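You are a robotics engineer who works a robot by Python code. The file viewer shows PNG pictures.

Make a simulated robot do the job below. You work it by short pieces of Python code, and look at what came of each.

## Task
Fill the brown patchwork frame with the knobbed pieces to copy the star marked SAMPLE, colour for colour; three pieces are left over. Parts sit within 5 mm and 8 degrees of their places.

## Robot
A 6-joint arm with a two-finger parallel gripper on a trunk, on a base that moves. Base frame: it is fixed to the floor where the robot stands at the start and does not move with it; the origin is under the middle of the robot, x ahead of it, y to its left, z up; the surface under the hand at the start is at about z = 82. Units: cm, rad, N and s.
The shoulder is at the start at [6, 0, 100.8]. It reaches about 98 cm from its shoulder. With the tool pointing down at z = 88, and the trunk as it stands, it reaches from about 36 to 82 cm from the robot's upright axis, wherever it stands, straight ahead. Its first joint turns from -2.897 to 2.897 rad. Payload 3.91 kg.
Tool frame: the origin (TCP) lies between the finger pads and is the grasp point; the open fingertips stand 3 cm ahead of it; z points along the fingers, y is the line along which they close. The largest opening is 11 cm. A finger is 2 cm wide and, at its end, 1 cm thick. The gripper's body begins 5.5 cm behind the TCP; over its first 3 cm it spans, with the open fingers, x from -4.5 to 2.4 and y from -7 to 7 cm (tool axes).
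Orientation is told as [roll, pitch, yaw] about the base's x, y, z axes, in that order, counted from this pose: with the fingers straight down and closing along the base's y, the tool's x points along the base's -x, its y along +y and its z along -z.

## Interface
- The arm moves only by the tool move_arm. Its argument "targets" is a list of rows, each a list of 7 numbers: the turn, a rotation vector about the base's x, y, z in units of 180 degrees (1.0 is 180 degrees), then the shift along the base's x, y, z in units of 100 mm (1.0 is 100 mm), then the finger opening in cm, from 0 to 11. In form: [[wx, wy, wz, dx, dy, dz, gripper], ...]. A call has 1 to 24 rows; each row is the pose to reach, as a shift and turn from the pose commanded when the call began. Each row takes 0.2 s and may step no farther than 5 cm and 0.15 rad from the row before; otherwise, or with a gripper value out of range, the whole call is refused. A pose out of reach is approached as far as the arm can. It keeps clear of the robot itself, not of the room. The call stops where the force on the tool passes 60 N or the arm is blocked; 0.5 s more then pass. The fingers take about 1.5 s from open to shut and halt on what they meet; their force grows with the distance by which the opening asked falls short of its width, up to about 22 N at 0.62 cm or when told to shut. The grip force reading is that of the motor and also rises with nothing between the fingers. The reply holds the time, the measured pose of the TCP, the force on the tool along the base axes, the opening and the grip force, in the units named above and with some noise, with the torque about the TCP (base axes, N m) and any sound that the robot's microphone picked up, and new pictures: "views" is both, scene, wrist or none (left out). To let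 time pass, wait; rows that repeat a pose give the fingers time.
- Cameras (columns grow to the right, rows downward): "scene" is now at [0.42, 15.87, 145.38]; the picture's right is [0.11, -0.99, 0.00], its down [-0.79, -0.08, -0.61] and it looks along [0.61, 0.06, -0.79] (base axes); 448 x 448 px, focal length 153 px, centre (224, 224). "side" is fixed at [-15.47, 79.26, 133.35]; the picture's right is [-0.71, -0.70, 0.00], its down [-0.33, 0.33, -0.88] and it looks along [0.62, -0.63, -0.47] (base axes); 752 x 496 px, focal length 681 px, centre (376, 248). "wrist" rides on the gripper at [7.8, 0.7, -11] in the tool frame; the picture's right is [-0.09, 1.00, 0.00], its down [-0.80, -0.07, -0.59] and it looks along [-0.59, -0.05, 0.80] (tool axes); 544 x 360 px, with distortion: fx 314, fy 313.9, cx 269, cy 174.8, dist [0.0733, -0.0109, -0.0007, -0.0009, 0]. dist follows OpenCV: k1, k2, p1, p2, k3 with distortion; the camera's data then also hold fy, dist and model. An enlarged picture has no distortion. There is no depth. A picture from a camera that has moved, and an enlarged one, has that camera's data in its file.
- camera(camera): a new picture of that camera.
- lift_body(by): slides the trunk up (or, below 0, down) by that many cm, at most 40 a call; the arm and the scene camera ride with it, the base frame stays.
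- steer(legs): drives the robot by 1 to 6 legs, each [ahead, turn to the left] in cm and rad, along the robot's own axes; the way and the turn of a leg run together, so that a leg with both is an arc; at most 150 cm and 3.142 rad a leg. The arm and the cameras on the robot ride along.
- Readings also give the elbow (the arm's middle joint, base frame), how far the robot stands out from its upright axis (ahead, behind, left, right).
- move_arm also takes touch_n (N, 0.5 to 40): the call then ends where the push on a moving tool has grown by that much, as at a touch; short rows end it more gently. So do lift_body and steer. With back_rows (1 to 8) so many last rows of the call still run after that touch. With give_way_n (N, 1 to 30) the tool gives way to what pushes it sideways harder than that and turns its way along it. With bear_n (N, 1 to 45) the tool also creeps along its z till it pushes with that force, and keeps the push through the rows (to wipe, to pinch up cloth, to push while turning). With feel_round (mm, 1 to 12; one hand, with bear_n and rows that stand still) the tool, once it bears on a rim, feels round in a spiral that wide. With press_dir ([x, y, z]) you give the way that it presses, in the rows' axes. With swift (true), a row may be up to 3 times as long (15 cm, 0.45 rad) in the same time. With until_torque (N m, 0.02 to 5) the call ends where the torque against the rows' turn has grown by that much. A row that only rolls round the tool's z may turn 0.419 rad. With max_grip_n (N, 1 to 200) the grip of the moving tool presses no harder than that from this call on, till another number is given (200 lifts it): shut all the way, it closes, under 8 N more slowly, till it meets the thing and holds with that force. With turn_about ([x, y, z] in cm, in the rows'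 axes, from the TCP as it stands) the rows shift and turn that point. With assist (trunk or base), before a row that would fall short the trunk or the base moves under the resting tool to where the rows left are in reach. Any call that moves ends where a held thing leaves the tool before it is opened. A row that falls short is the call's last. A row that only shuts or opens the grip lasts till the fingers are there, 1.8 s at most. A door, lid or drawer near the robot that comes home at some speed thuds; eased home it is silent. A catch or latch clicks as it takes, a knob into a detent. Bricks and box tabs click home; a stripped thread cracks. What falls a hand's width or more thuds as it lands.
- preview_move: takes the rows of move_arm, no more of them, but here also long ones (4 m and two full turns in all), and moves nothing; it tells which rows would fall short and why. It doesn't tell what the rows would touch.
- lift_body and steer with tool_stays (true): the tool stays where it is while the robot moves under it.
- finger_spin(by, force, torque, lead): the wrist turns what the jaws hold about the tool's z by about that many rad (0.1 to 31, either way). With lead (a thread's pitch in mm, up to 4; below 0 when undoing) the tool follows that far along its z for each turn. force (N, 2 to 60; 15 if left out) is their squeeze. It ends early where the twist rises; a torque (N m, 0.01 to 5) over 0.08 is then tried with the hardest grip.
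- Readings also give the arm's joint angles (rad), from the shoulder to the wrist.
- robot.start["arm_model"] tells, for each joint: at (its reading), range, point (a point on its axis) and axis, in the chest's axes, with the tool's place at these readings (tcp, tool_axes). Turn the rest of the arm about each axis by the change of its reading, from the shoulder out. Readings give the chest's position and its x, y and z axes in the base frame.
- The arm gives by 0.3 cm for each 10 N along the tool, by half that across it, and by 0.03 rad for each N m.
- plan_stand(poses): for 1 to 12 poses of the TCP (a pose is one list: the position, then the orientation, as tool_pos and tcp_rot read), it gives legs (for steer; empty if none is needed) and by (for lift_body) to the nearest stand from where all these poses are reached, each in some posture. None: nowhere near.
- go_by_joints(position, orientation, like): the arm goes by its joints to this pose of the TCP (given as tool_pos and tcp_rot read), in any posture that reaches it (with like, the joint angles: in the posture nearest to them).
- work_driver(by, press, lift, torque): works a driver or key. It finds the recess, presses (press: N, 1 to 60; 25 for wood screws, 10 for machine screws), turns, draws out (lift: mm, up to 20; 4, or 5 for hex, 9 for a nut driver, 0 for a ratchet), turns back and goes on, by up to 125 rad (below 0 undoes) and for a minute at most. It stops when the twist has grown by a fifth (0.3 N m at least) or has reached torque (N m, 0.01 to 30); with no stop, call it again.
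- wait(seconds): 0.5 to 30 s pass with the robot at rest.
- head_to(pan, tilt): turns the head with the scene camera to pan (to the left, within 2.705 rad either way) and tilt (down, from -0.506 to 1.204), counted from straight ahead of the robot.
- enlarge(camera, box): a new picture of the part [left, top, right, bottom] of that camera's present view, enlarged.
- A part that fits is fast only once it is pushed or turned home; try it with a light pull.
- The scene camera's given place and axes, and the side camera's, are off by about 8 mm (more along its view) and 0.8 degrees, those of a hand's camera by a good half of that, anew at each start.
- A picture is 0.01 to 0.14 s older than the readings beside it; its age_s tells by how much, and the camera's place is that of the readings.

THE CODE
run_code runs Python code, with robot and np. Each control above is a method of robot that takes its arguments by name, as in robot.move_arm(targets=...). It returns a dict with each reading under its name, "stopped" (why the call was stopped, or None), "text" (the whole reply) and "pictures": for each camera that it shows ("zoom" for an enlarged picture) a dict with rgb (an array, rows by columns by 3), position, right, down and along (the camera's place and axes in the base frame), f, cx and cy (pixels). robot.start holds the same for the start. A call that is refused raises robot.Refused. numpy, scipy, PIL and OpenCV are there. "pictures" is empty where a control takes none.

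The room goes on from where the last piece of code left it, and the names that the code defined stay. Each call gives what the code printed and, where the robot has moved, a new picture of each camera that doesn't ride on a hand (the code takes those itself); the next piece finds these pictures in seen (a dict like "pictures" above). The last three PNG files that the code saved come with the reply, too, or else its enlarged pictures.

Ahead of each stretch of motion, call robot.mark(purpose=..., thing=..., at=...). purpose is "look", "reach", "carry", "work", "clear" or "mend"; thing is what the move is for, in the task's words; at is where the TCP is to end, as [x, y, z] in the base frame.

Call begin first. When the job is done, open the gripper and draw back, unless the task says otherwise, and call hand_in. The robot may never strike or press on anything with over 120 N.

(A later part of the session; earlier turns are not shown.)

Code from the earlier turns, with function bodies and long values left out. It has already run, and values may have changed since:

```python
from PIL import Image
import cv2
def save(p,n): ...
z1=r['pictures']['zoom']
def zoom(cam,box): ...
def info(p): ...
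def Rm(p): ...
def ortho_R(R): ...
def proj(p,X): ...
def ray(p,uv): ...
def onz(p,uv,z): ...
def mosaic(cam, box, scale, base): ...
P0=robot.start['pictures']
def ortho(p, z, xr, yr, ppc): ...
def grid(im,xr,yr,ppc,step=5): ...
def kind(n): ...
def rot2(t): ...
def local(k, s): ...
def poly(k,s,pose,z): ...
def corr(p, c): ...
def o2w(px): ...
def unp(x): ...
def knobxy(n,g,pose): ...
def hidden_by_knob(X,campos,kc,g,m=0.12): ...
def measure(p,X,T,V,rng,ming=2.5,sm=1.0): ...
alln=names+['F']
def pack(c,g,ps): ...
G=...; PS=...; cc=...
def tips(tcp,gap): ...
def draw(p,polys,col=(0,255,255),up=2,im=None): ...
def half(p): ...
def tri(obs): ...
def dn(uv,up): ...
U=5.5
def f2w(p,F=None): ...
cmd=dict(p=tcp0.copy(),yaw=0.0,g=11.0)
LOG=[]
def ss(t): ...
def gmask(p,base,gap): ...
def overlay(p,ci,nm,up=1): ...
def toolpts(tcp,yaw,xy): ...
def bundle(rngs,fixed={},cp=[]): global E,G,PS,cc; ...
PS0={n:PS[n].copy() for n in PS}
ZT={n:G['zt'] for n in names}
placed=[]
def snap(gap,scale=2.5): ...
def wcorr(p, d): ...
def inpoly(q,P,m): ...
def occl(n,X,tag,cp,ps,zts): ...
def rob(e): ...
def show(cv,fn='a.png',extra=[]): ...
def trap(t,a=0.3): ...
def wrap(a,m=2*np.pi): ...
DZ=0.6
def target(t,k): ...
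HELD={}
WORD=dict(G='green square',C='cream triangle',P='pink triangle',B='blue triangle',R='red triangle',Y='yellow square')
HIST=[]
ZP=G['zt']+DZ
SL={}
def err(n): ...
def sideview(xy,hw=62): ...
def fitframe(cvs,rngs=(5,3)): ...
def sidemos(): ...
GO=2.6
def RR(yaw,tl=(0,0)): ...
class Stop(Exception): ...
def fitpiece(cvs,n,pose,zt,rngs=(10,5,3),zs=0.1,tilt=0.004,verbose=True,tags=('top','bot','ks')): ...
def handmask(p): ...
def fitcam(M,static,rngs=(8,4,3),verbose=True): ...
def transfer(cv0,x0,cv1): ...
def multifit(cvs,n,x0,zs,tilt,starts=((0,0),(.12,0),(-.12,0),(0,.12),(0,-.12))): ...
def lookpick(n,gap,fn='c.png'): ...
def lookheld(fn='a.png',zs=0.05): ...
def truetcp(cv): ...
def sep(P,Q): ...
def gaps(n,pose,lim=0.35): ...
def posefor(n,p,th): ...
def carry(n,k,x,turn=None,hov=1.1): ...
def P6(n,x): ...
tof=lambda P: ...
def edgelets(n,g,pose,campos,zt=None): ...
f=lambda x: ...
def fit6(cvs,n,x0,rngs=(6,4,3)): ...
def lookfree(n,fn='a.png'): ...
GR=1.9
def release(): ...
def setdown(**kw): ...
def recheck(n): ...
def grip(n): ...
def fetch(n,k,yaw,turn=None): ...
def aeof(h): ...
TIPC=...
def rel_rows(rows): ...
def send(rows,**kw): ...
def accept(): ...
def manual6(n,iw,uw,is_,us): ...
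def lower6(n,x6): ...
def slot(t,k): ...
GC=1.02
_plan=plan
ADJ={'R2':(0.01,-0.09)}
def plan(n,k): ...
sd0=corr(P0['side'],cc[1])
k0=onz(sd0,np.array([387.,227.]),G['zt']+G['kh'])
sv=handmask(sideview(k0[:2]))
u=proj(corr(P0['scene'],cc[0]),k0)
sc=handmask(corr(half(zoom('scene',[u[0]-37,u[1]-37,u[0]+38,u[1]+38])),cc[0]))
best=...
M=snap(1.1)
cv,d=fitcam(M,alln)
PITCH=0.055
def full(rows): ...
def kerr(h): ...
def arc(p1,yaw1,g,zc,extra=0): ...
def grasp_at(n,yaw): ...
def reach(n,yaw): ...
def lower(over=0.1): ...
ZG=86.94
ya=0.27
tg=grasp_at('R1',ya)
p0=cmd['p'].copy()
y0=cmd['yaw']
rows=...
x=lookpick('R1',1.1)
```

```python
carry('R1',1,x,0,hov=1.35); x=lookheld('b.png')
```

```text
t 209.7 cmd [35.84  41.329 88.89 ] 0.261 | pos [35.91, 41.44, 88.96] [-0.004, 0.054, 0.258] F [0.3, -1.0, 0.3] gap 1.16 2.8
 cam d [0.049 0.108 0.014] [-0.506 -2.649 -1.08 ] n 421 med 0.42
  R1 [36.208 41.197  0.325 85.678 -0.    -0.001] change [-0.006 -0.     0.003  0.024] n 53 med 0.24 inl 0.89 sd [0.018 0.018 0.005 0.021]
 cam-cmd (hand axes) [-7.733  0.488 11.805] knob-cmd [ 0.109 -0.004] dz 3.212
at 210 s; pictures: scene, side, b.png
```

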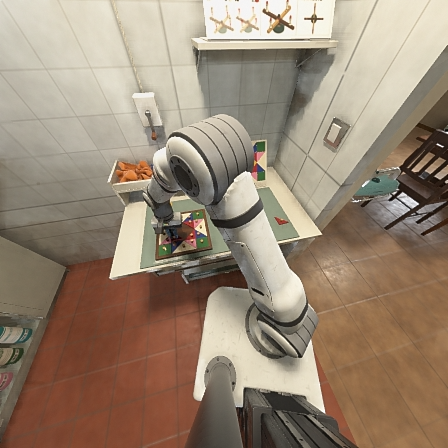

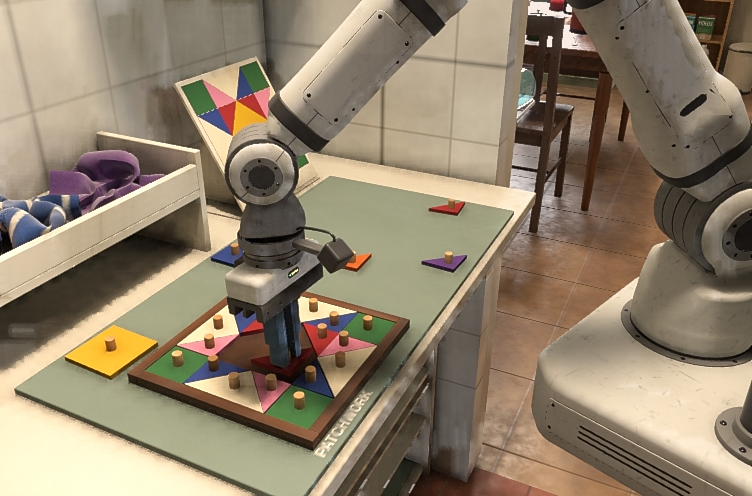

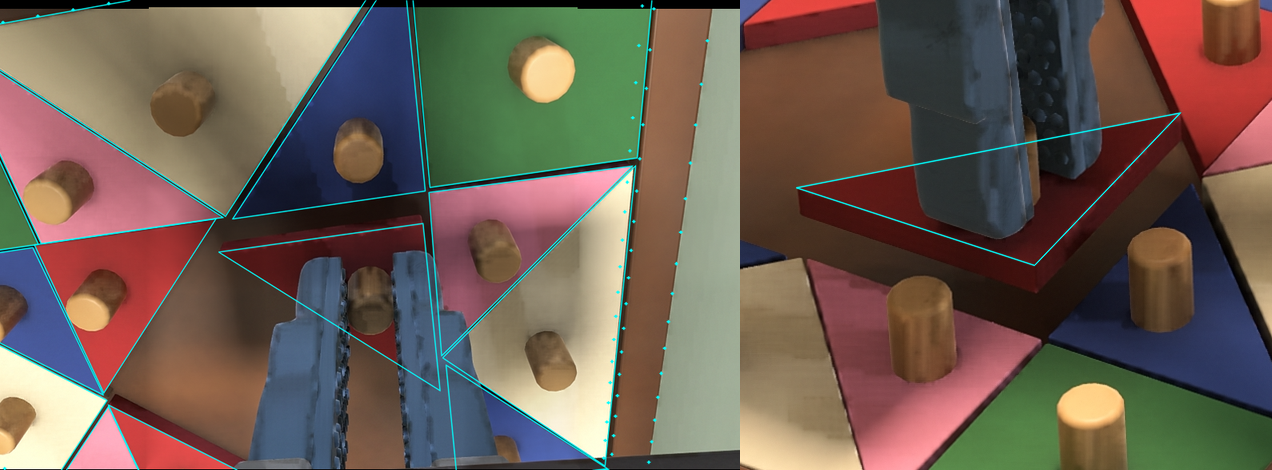

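```python
ADJ['R1']=(-0.04,0.02); e,x=setdown(over=0.1)
ADJ['R4']=(0.02,0.03); x=fetch('R4',0,1.65,turn=-1.6)
```

```text
dev (frame axes, mm) [-0.948  0.031] ae [0.119 0.055 0.085] entry gaps {'G1': 3.2, 'C3': 2.4, 'C4': 3.2, 'B2': 2.2, 'P4': 3.0, 'B4': 3.3, 'P3': 2.1} final gaps {'G1': 1.1, 'C3': 1.2, 'C4': 2.0, 'B2': -0.1, 'P4': 1.4, 'B4': 2.2, 'P3': 0.1}
t 210.8 cmd [35.455 41.464 87.5  ] 0.259 | pos [35.51, 41.53, 87.49] [-0.004, 0.054, 0.259] F [0.4, -1.0, 0.9] gap 1.17 2.6
 cam d [0.091 0.181 0.02 ] [ 0.43  -2.047 -1.303] n 353 med 0.41
  R1 [35.956 41.409  0.315 84.223 -0.    -0.001] change [ 0.013 -0.016 -0.007  0.021] n 21 med 0.13 inl 0.95 sd [0.022 0.024 0.006 0.031]
 cam-cmd (hand axes) [-7.599  0.538 11.743] knob-cmd [0.244 0.075] dz 3.277
 SEAT R1 err [ 1.266  0.514 -0.448] height mm -0.3 gaps {'G1': 2.4, 'C3': -0.1, 'C4': 3.5, 'B2': 1.1, 'P4': 1.9, 'B4': 1.3, 'P3': -0.4}
t 211.4 cmd [35.455 41.464 87.5  ] 0.259 | pos [35.51, 41.54, 87.46] [-0.004, 0.054, 0.259] F [-1.2, 0.1, -0.4] gap 1.87 0.0
t 215.8 cmd [52.099 -9.248 86.94 ] 1.65 | pos [52.12, -9.36, 86.68] [0.001, 0.056, 1.648] F [-0.1, -0.3, 0.0] gap 2.55 0.0
 placed: G1 [-0.4  0.4 -0. ] n28 1.00; C3 [-0.6 -0.  -0.6] n26 1.00; C4 [-0.7 -0.2  0.1] n25 1.00; B2 [0.2 0.  0.1] n35 1.00; P4 [-0.4  0.6  0.1] n33 0.79; B4 [0.5 0.7 0.3] n34 0.79; P3 [-0.1  0.3 -0.4] n24 1.00; R3 [-0.8 -1.   0. ] n44 1.00; R1 [ 1.1  0.7 -0.4] n29 1.00
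t 217.0 cmd [52.099 -9.248 86.94 ] 1.65 | pos [52.1, -9.36, 86.71] [0.003, 0.056, 1.648] F [-0.7, -0.2, 0.9] gap 1.18 2.6
Traceback (most recent call last):
  File "code60", line 3, in <module>
    ADJ['R4']=(0.02,0.03); x=fetch('R4',0,1.65,turn=-1.6)
                             ~~~~~^^^^^^^^^^^^^^^^^^^^^^^
  File "code44", line 13, in fetch
    ZT[prev]=ZP; reach(n,yaw); recheck(prev); grip(n); x=lookpick(n,1.1); SL[n]=k; carry(n,k,x,turn,hov=1.35); return lookheld('b.png')
                                                         ~~~~~~~~^^^^^^^
  File "code30", line 13, in lookpick
    M=snap(gap); cv,d=fitcam(M,[m for m in alln if m!=n or gap>2])
                      ~~~~~~^^^^^^^^^^^^^^^^^^^^^^^^^^^^^^^^^^^^^^
  File "code29", line 11, in fitcam
    XA,TA=np.concatenate(Xs),np.concatenate(Ts); best=None
          ~~~~~~~~~~~~~~^^^^
ValueError: need at least one array to concatenate
at 217 s; pictures: scene, side, a.png
```

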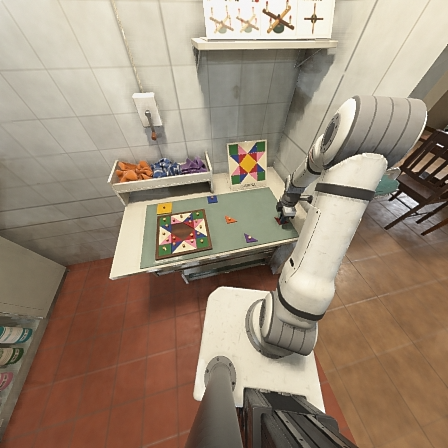

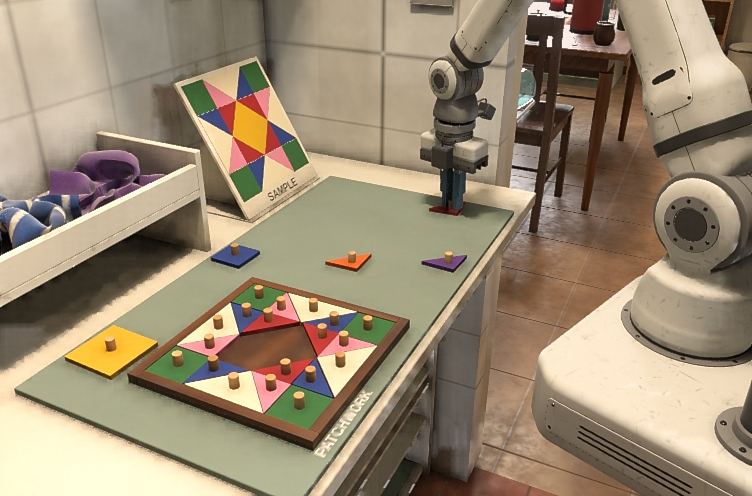

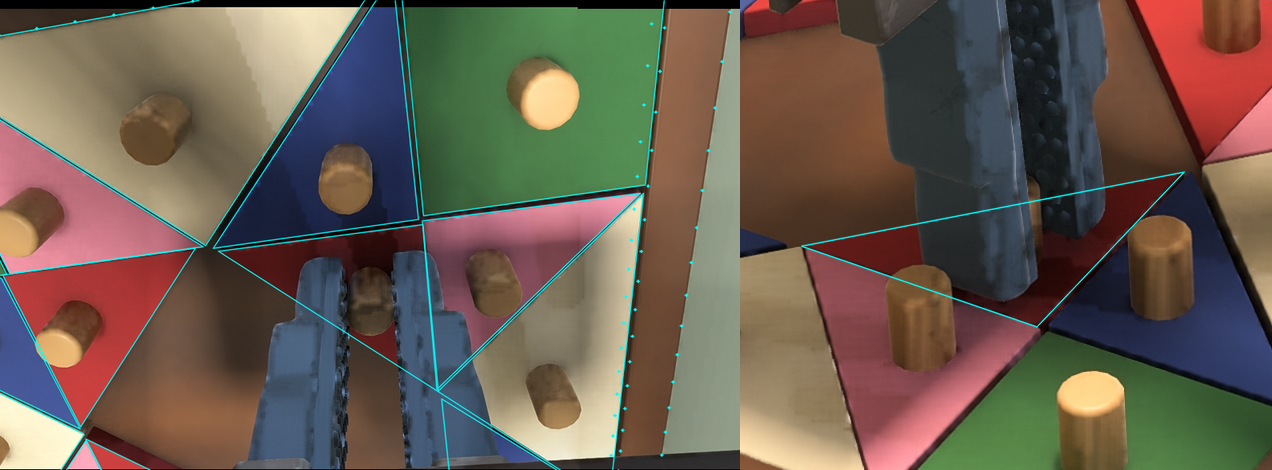

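```python
sv=handmask(sideview(PS['R4'][:2])); xs,q=multifit([sv],'R4',np.r_[PS['R4'],G['zt']],0.005,0.002); PS['R4']=xs[:3].copy()
M=snap(1.1); cv,d=fitcam(M,['R4']); x,q=multifit([cv,sv],'R4',xs[:4],0.005,0.002); HELD['ref']=(cv,x); show(cv,'a.png'); assert q['inl']>.75
SL['R4']=0; carry('R4',0,x,-1.6,hov=1.35); x=lookheld('b.png')
```

```text
R4 [52.34  -9.398  0.401 83.652  0.    -0.   ] change [-0.049  0.002  0.    -0.   ] n 27 med 0.08 inl 0.81 sd [0.02  0.028 0.013 0.005]
 cam d [-0.129 -0.056 -0.023] [-0.345  0.699  0.26 ] n 13 med 0.09
  R4 [52.34  -9.397  0.402 83.652  0.    -0.   ] change [0.001 0.001 0.001 0.   ] n 38 med 0.06 inl 0.87 sd [0.011 0.016 0.006 0.005]
t 222.2 cmd [42.965 43.811 88.89 ] 0.001 | pos [43.08, 43.91, 88.85] [0.002, 0.055, 0.002] F [-0.6, 0.2, 0.4] gap 1.17 2.3
 cam d [0.146 0.011 0.023] [-0.796 -2.612 -0.023] n 402 med 0.35
  R4 [43.099 43.538 -1.244 85.717 -0.001  0.   ] change [ 0.02  -0.    -0.002 -0.026] n 28 med 0.11 inl 1.00 sd [0.019 0.014 0.006 0.018]
 cam-cmd (hand axes) [-7.574  0.386 11.77 ] knob-cmd [ 0.262 -0.015] dz 3.173
at 222 s; pictures: scene, side, a.png, b.png
```

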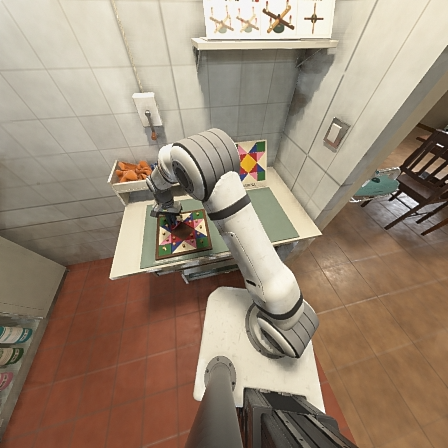

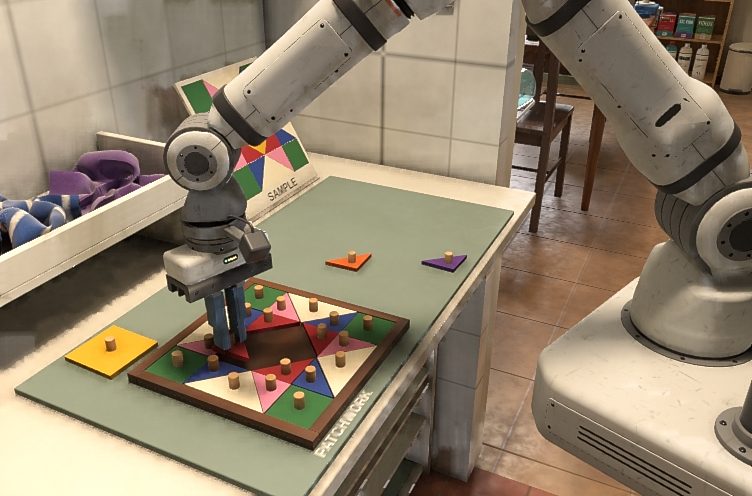

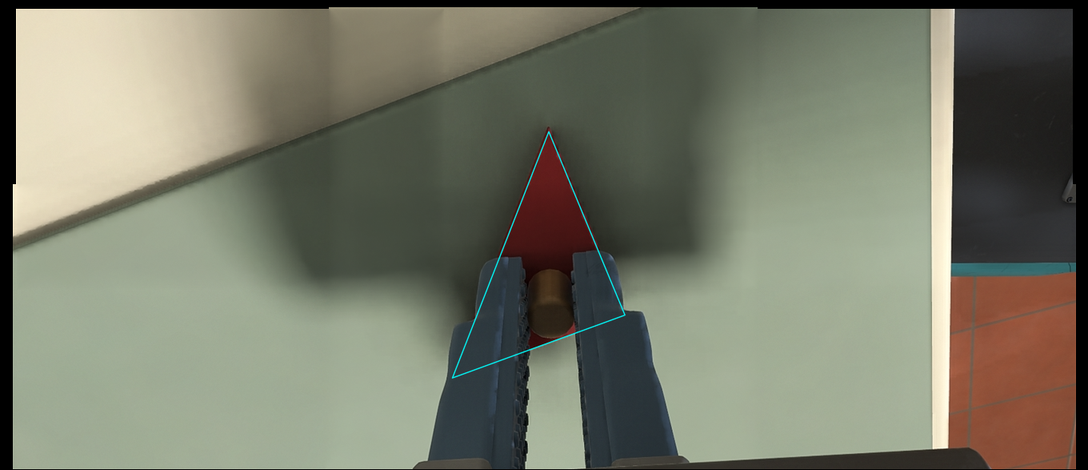

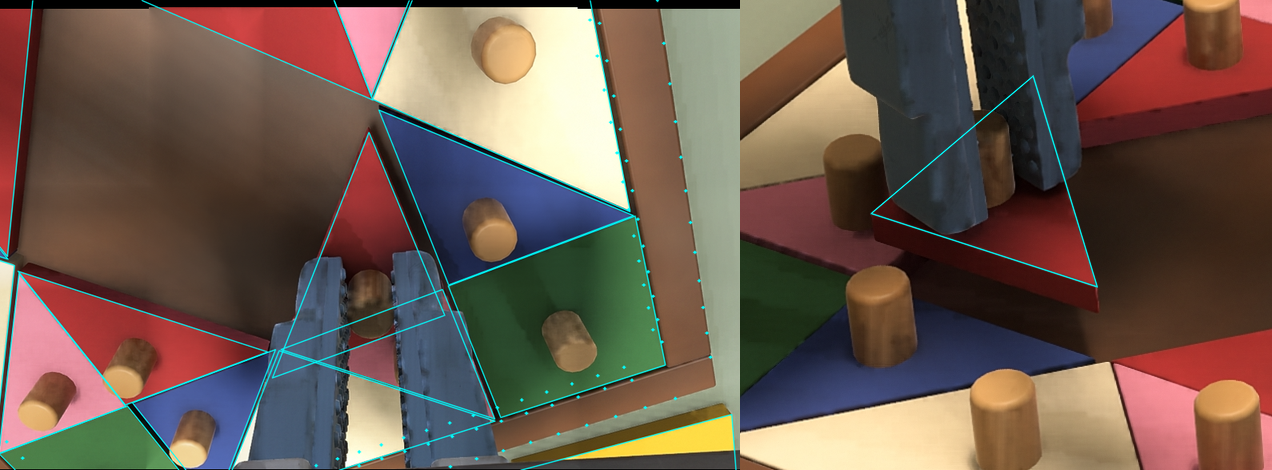

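```python
e,x=setdown(over=0.1)
release(); GN=4; GC=0.98
x=fetch('Y',0,0.3,turn=0.82)
print('room for yellow',gaps('Y',posefor('Y',*plan('Y',0)[:2])))
```

```text
dev (frame axes, mm) [-2.575  0.273] ae [0.268 0.056 0.036] entry gaps {'G2': 2.7, 'C3': 2.3, 'C2': 2.9, 'P2': 2.7, 'B3': 2.1, 'B4': 2.7, 'P3': 2.2, 'R1': 2.2} final gaps {'G2': 0.7, 'C3': 2.3, 'C2': 2.0, 'P2': 0.6, 'B3': 1.9, 'B4': 0.7, 'P3': 2.6, 'R1': 2.1}
t 223.3 cmd [42.927 44.061 87.433] -0.003 | pos [42.92, 44.22, 87.33] [0.002, 0.055, 0.002] F [0.3, 0.0, 1.0] gap 1.18 3.0
 cam d [0.034 0.005 0.018] [-0.924 -0.512  0.288] n 327 med 0.33
  R4 [42.946 43.81  -1.242 84.22  -0.001 -0.001] change [ 0.043 -0.017  0.001 -0.015] n 13 med 0.19 inl 0.92 sd [0.062 0.04  0.014 0.043]
 cam-cmd (hand axes) [-7.716  0.419 11.716] knob-cmd [0.146 0.008] dz 3.214
 SEAT R4 err [0.134 1.075 0.314] height mm -0.3 gaps {'G2': 0.3, 'C3': 1.8, 'C2': 2.5, 'P2': 0.6, 'B3': 2.6, 'B4': 0.0, 'P3': 2.9, 'R1': 2.2}
t 223.9 cmd [42.927 44.061 87.433] -0.003 | pos [42.93, 44.23, 87.3] [0.002, 0.056, -0.002] F [-0.2, -0.1, 0.1] gap 1.85 0.1
t 226.3 cmd [55.    53.308 86.94 ] 0.3 | pos [54.88, 53.38, 86.79] [-0.003, 0.058, 0.298] F [-0.5, 0.6, -0.1] gap 2.56 0.1
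 placed: G2 [-0.4  0.5  0.3] n37 0.97; C3 [-0.6  0.  -0.6] n26 1.00; C2 [ 0.6  0.3 -0. ] n26 1.00; P2 [ 0.4 -0.4 -0. ] n32 0.75; B3 [-0.1  1.   0.1] n25 0.96; B4 [0.4 1.1 0.5] n33 0.82; P3 [-0.1  0.3 -0.4] n24 1.00; R2 [ 0.2 -1.4  0.1] n46 0.98; R1 [ 1.1  0.7 -0.4] n29 1.00; R4 [0.1 1.3 0.3] n32 0.88
t 227.5 cmd [55.    53.308 86.94 ] 0.3 | pos [54.92, 53.4, 86.79] [-0.003, 0.058, 0.298] F [0.3, 0.2, -1.0] gap 1.14 4.8
 cam d [0.054 0.018 0.007] [-0.018 -0.314  0.919] n 14 med 0.54
  Y [54.962 53.254  0.284 83.657 -0.    -0.   ] change [ 0.012 -0.058 -0.     0.005] n 41 med 0.27 inl 1.00 sd [0.006 0.009 0.002 0.009]
 cam-cmd (hand axes) [-7.7    0.459 11.751] knob-cmd (hand axes) [-0.052 -0.04 ]
t 230.8 cmd [40.548 39.05  88.89 ] 1.125 | pos [40.53, 39.21, 88.71] [0.003, 0.053, 1.124] F [-0.6, 0.5, -0.7] gap 1.1 4.7
 cam d [ 0.002  0.126 -0.015] [-0.446 -1.147  0.766] n 416 med 0.44
  Y [40.556 39.083  1.108 85.598  0.003  0.003] change [-0.007 -0.013 -0.001  0.054] n 74 med 0.15 inl 0.92 sd [0.006 0.005 0.002 0.008]
 cam-cmd (hand axes) [-7.637  0.432 11.672] knob-cmd [0.008 0.033] dz 3.292
room for yellow {'C1': 1.2, 'C3': 2.2, 'C4': 1.9, 'C2': 2.5, 'P2': 2.8, 'B3': 1.5, 'P1': 3.3, 'B1': 2.5, 'B2': 2.4, 'P4': 1.8, 'P3': 2.7, 'R3': 2.7, 'R2': 2.7, 'R1': 2.0}
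at 231 s; pictures: scene, side, a.png, b.png
```

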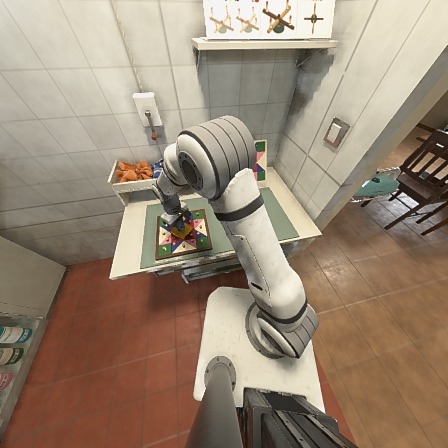

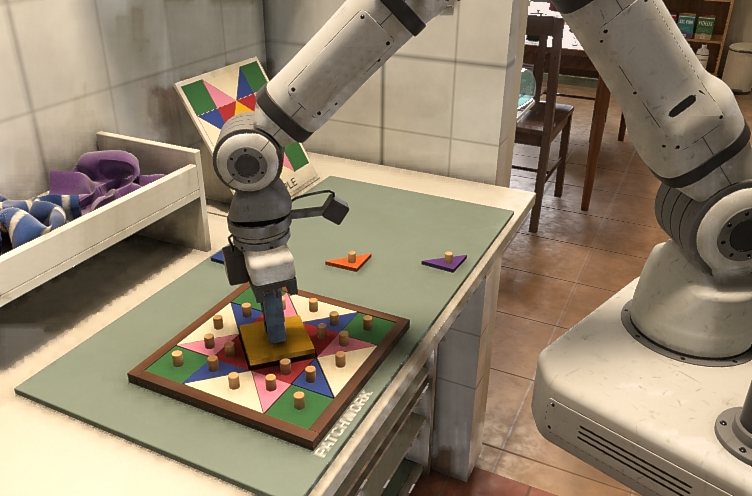

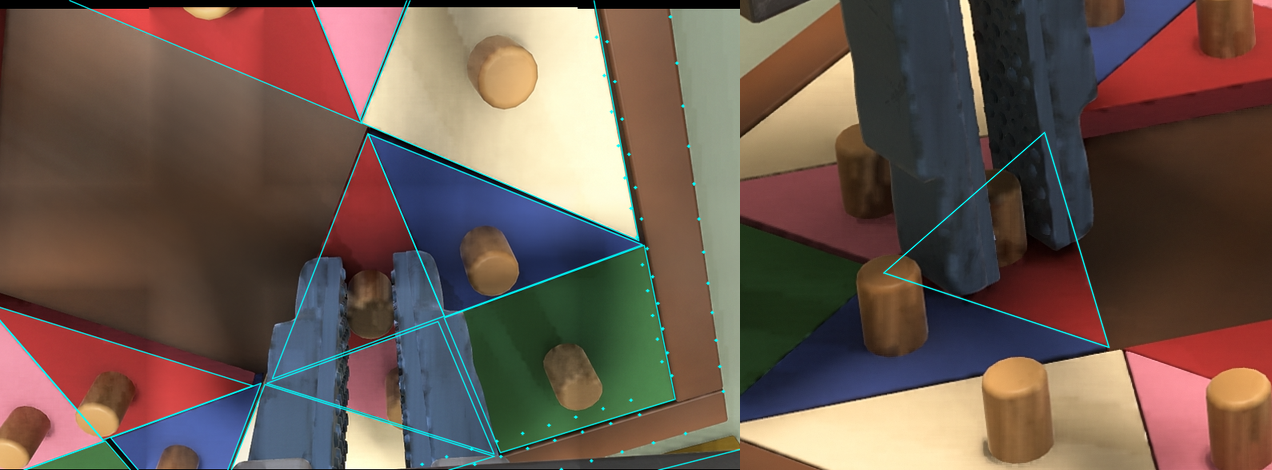

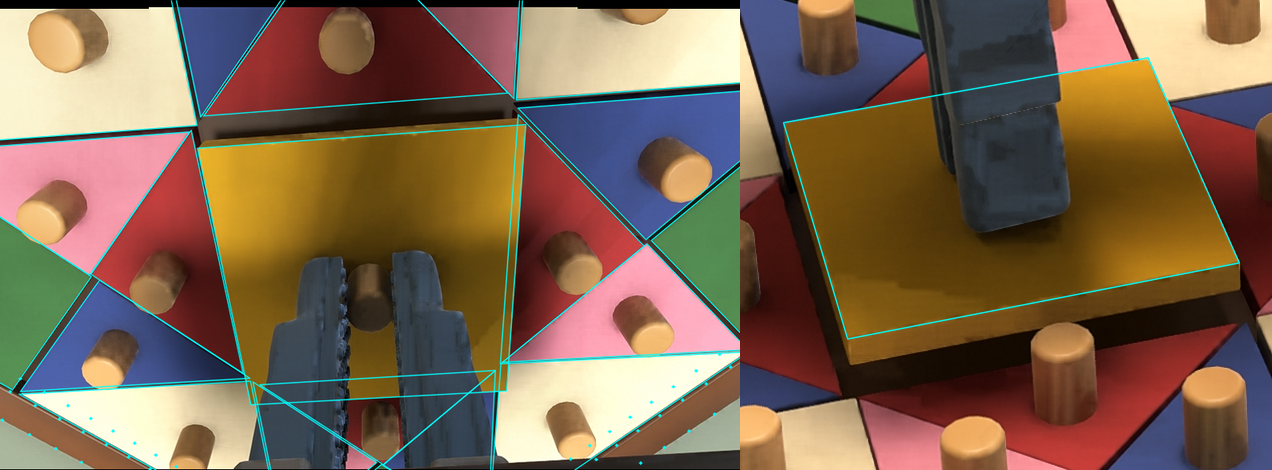

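```python
ADJ['Y']=(0,0.01); e,x=setdown(over=0)
```

```text
dev (frame axes, mm) [-0.296 -2.114] ae [ 0.025  0.195 -0.07 ] entry gaps {'C1': 1.3, 'C3': 2.1, 'C4': 1.8, 'C2': 2.5, 'P2': 2.8, 'B3': 1.6, 'P1': 3.4, 'B1': 2.4, 'B2': 2.2, 'P4': 1.7, 'P3': 2.6, 'R3': 2.6, 'R2': 2.8, 'R1': 1.9} final gaps {'C1': 1.3, 'C3': 2.1, 'C4': 1.8, 'C2': 2.4, 'P2': 2.7, 'B3': 1.5, 'P1': 3.4, 'B1': 2.5, 'B2': 2.3, 'P4': 1.8, 'P3': 2.6, 'R3': 2.7, 'R2': 2.8, 'R1': 1.9}
t 231.9 cmd [40.571 38.928 87.47 ] 1.125 | pos [40.46, 38.95, 87.41] [0.003, 0.053, 1.124] F [0.7, 0.0, 0.8] gap 1.1 4.7
 cam d [ 0.044  0.039 -0.012] [-0.841 -1.415  0.084] n 405 med 0.43
  Y [40.628 38.841  1.107 84.251  0.001 -0.   ] change [-0.002 -0.015 -0.002  0.055] n 53 med 0.10 inl 1.00 sd [0.006 0.006 0.002 0.009]
 cam-cmd (hand axes) [-7.709  0.349 11.751] knob-cmd [ 0.057 -0.087] dz 3.22
 SEAT Y err [-0.114 -1.185 -0.115] height mm -0.0 gaps {'C1': 1.0, 'C3': 2.6, 'C4': 2.1, 'C2': 2.7, 'P2': 3.1, 'B3': 1.4, 'P1': 3.1, 'B1': 2.2, 'B2': 2.6, 'P4': 1.9, 'P3': 3.1, 'R3': 2.4, 'R2': 2.3, 'R1': 2.4}
at 232 s; pictures: scene, side, a.png
```

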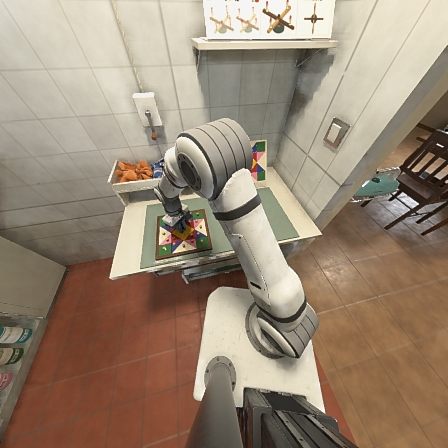

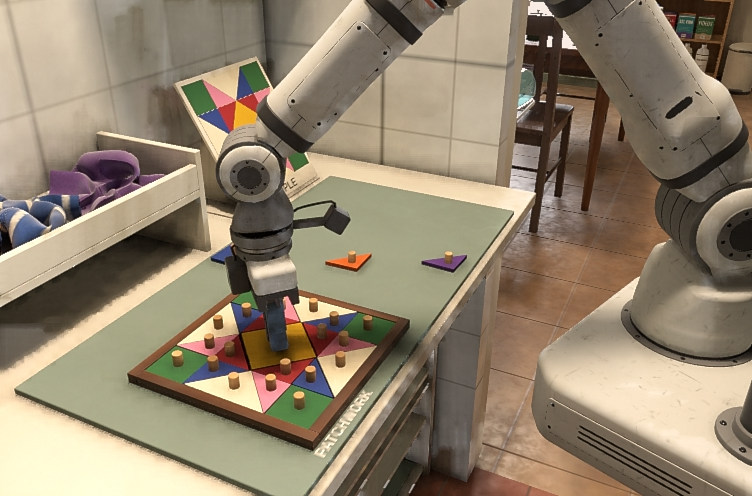

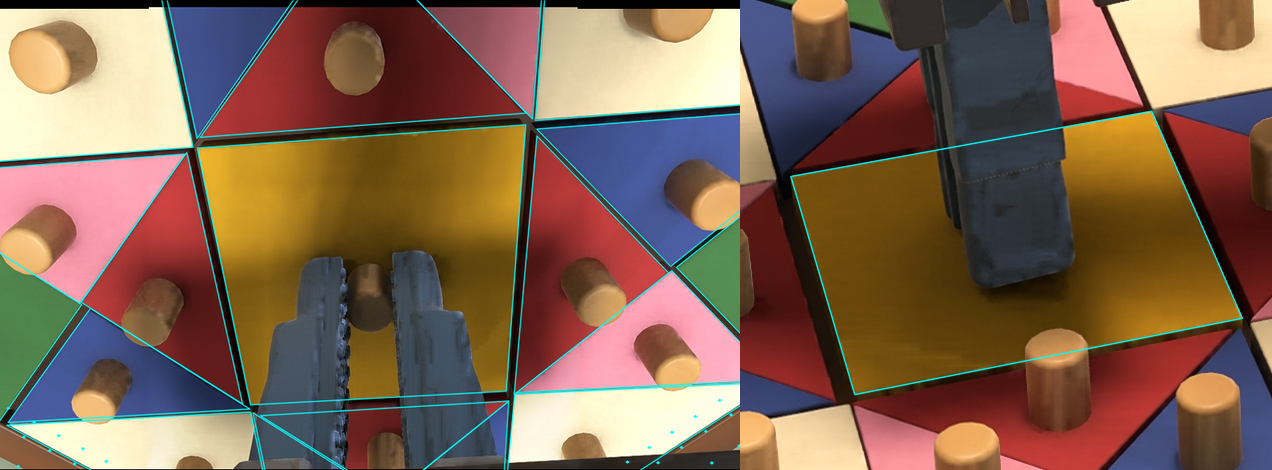

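```python
release(); ZT['Y']=ZP
p0=cmd['p'].copy(); end=np.array([43,20,106.]); y0=cmd['yaw']
robot.mark(purpose='clear',thing='yellow square',at=[float(v) for v in end])
N=11; rows=[]
for i in range(1,N+1):
    s=float(trap((i-2.5)/(N-2.5))); rows.append([*(p0[:2]+(end-p0)[:2]*s),p0[2]+(end-p0)[2]*float(trap(i/N,.2)),y0-0.35*s,GR if i<4 else 8])
send(rows)
sm=sidemos(); scm=corr(mosaic('scene',[145,190,220,265],6,P0['scene']),cc[0])
print('frame change',fitframe([sm])-PS['F'])
r_=U*(1-np.sqrt(.5)); nom={'G':(1.5*U,1.5*U),'C':(2*U-r_*np.sqrt(2),0),'P':(U+r_,U-r_),'B':(U+r_,-U+r_),'R':(U-r_,U-r_),'Y':(0,0)}
for n in placed:
    x,q=fitpiece([sm,scm],n,PS[n],ZP,zs=0.1,tilt=0.01,rngs=(3,2),verbose=False)
    e=knobxy(n,G,x[:3])-f2w(rot2(SL[n]*np.pi/2)@np.array(nom[n[0]]))
    print(n,SL[n],'off mm %.1f'%(np.linalg.norm(e)*10),'deg %.1f'%np.degrees(wrap(x[2]-target(n[0],SL[n])[1],np.pi/2 if n[0] in 'GY' else 2*np.pi)),'height mm %.1f'%((x[3]-ZP)*10),q['n'],round(q['inl'],2))
print(len(placed))
for n in ('O','V','BS'):
    x,q=fitpiece([sideview(PS[n][:2])],n,PS0[n],G['zt'],zs=0.005,rngs=(5,3),verbose=False); print(n,x[:3]-PS0[n],q['n'],q['inl'])
dst=np.float32([[40,40],[520,40],[520,520],[40,520]])
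a=cv2.warpPerspective(z1['rgb'],cv2.getPerspectiveTransform(np.float32([(186,114),(393,42),(539,323),(360,433)]),dst),(560,560))
b=cv2.warpPerspective(sm['rgb'],cv2.getPerspectiveTransform(proj(sm,poly('FI',G['FI'],PS['F'],ZP)).astype(np.float32),dst),(560,560))
Image.fromarray(np.hstack([a,b])).save('a.png')
```

```text
t 232.4 cmd [40.571 38.928 87.47 ] 1.125 | pos [40.47, 38.96, 87.38] [0.003, 0.053, 1.124] F [-0.1, 0.9, 0.5] gap 1.92 0.0
t 235.1 cmd [ 43.  20. 106.] 0.775 | pos [43.08, 20.09, 105.91] [0.001, 0.06, 0.776] F [-0.4, 0.0, 0.8] gap 8.0 0.0
frame change [ 0.009 -0.002  0.   ]
G4 3 off mm 1.0 deg 0.1 height mm -0.1 52 0.98
G3 2 off mm 1.0 deg -0.1 height mm 0.1 70 0.93
G2 0 off mm 0.8 deg 0.3 height mm -0.0 62 0.95
G1 1 off mm 1.0 deg 0.0 height mm 0.0 44 0.75
C1 3 off mm 0.9 deg -0.2 height mm -0.1 63 1.0
C3 1 off mm 0.6 deg -0.7 height mm 0.0 56 1.0
C4 2 off mm 1.0 deg 0.1 height mm -0.0 53 1.0
C2 0 off mm 1.0 deg -0.1 height mm -0.1 53 1.0
P2 0 off mm 0.8 deg 0.0 height mm 0.0 67 0.94
B3 0 off mm 0.9 deg 0.4 height mm -0.0 48 0.94
P1 3 off mm 1.9 deg -0.1 height mm 0.1 65 1.0
B1 3 off mm 1.6 deg -0.1 height mm 0.6 67 0.79
B2 2 off mm 0.1 deg 0.1 height mm -0.1 71 0.97
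P4 2 off mm 1.0 deg -0.2 height mm 0.0 59 0.73
B4 1 off mm 1.6 deg 0.6 height mm 0.1 58 0.81
P3 1 off mm 0.7 deg -0.2 height mm 0.1 50 0.9
R3 2 off mm 2.4 deg -0.0 height mm -0.3 57 0.96
R2 3 off mm 2.4 deg -0.2 height mm -0.1 60 0.98
R1 1 off mm 1.4 deg -0.4 height mm -0.0 64 0.98
R4 0 off mm 2.1 deg 0.4 height mm 0.0 67 0.94
Y 0 off mm 1.2 deg -0.1 height mm 0.0 84 1.0
21
O [ 0.004 -0.006  0.001] 56 0.9821428571428571
V [-0.007  0.007  0.001] 56 0.9642857142857143
BS [-0.004  0.011  0.001] 66 1.0
at 235 s; pictures: scene, side, a.png
```

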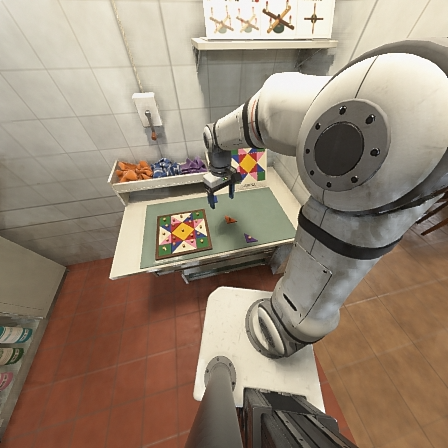

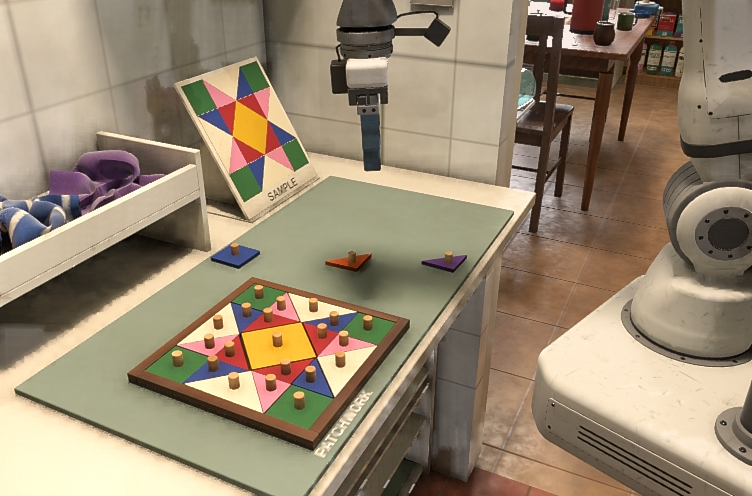

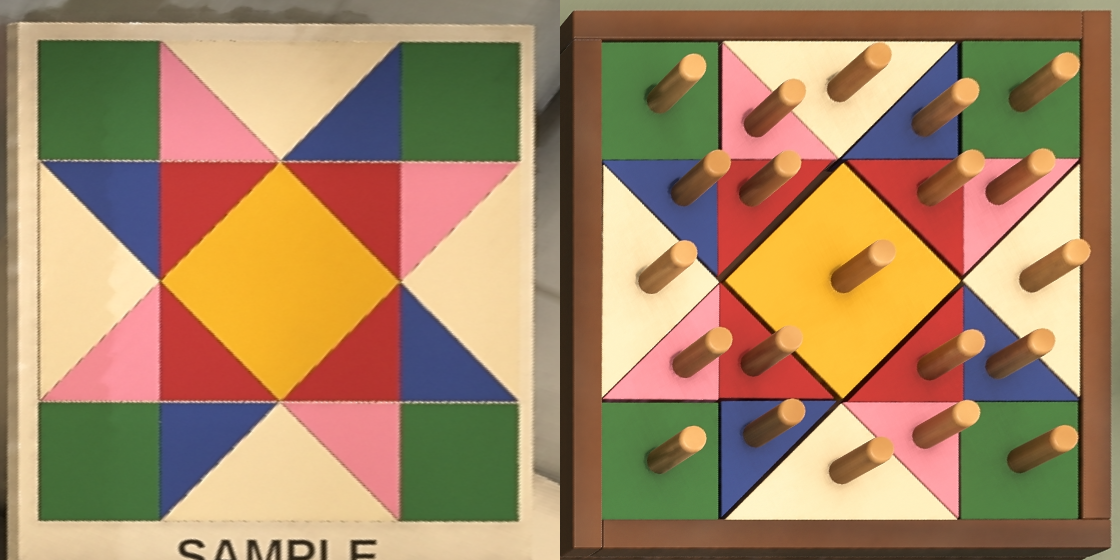

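Request:
hand_in()

```text
Handed in.
```

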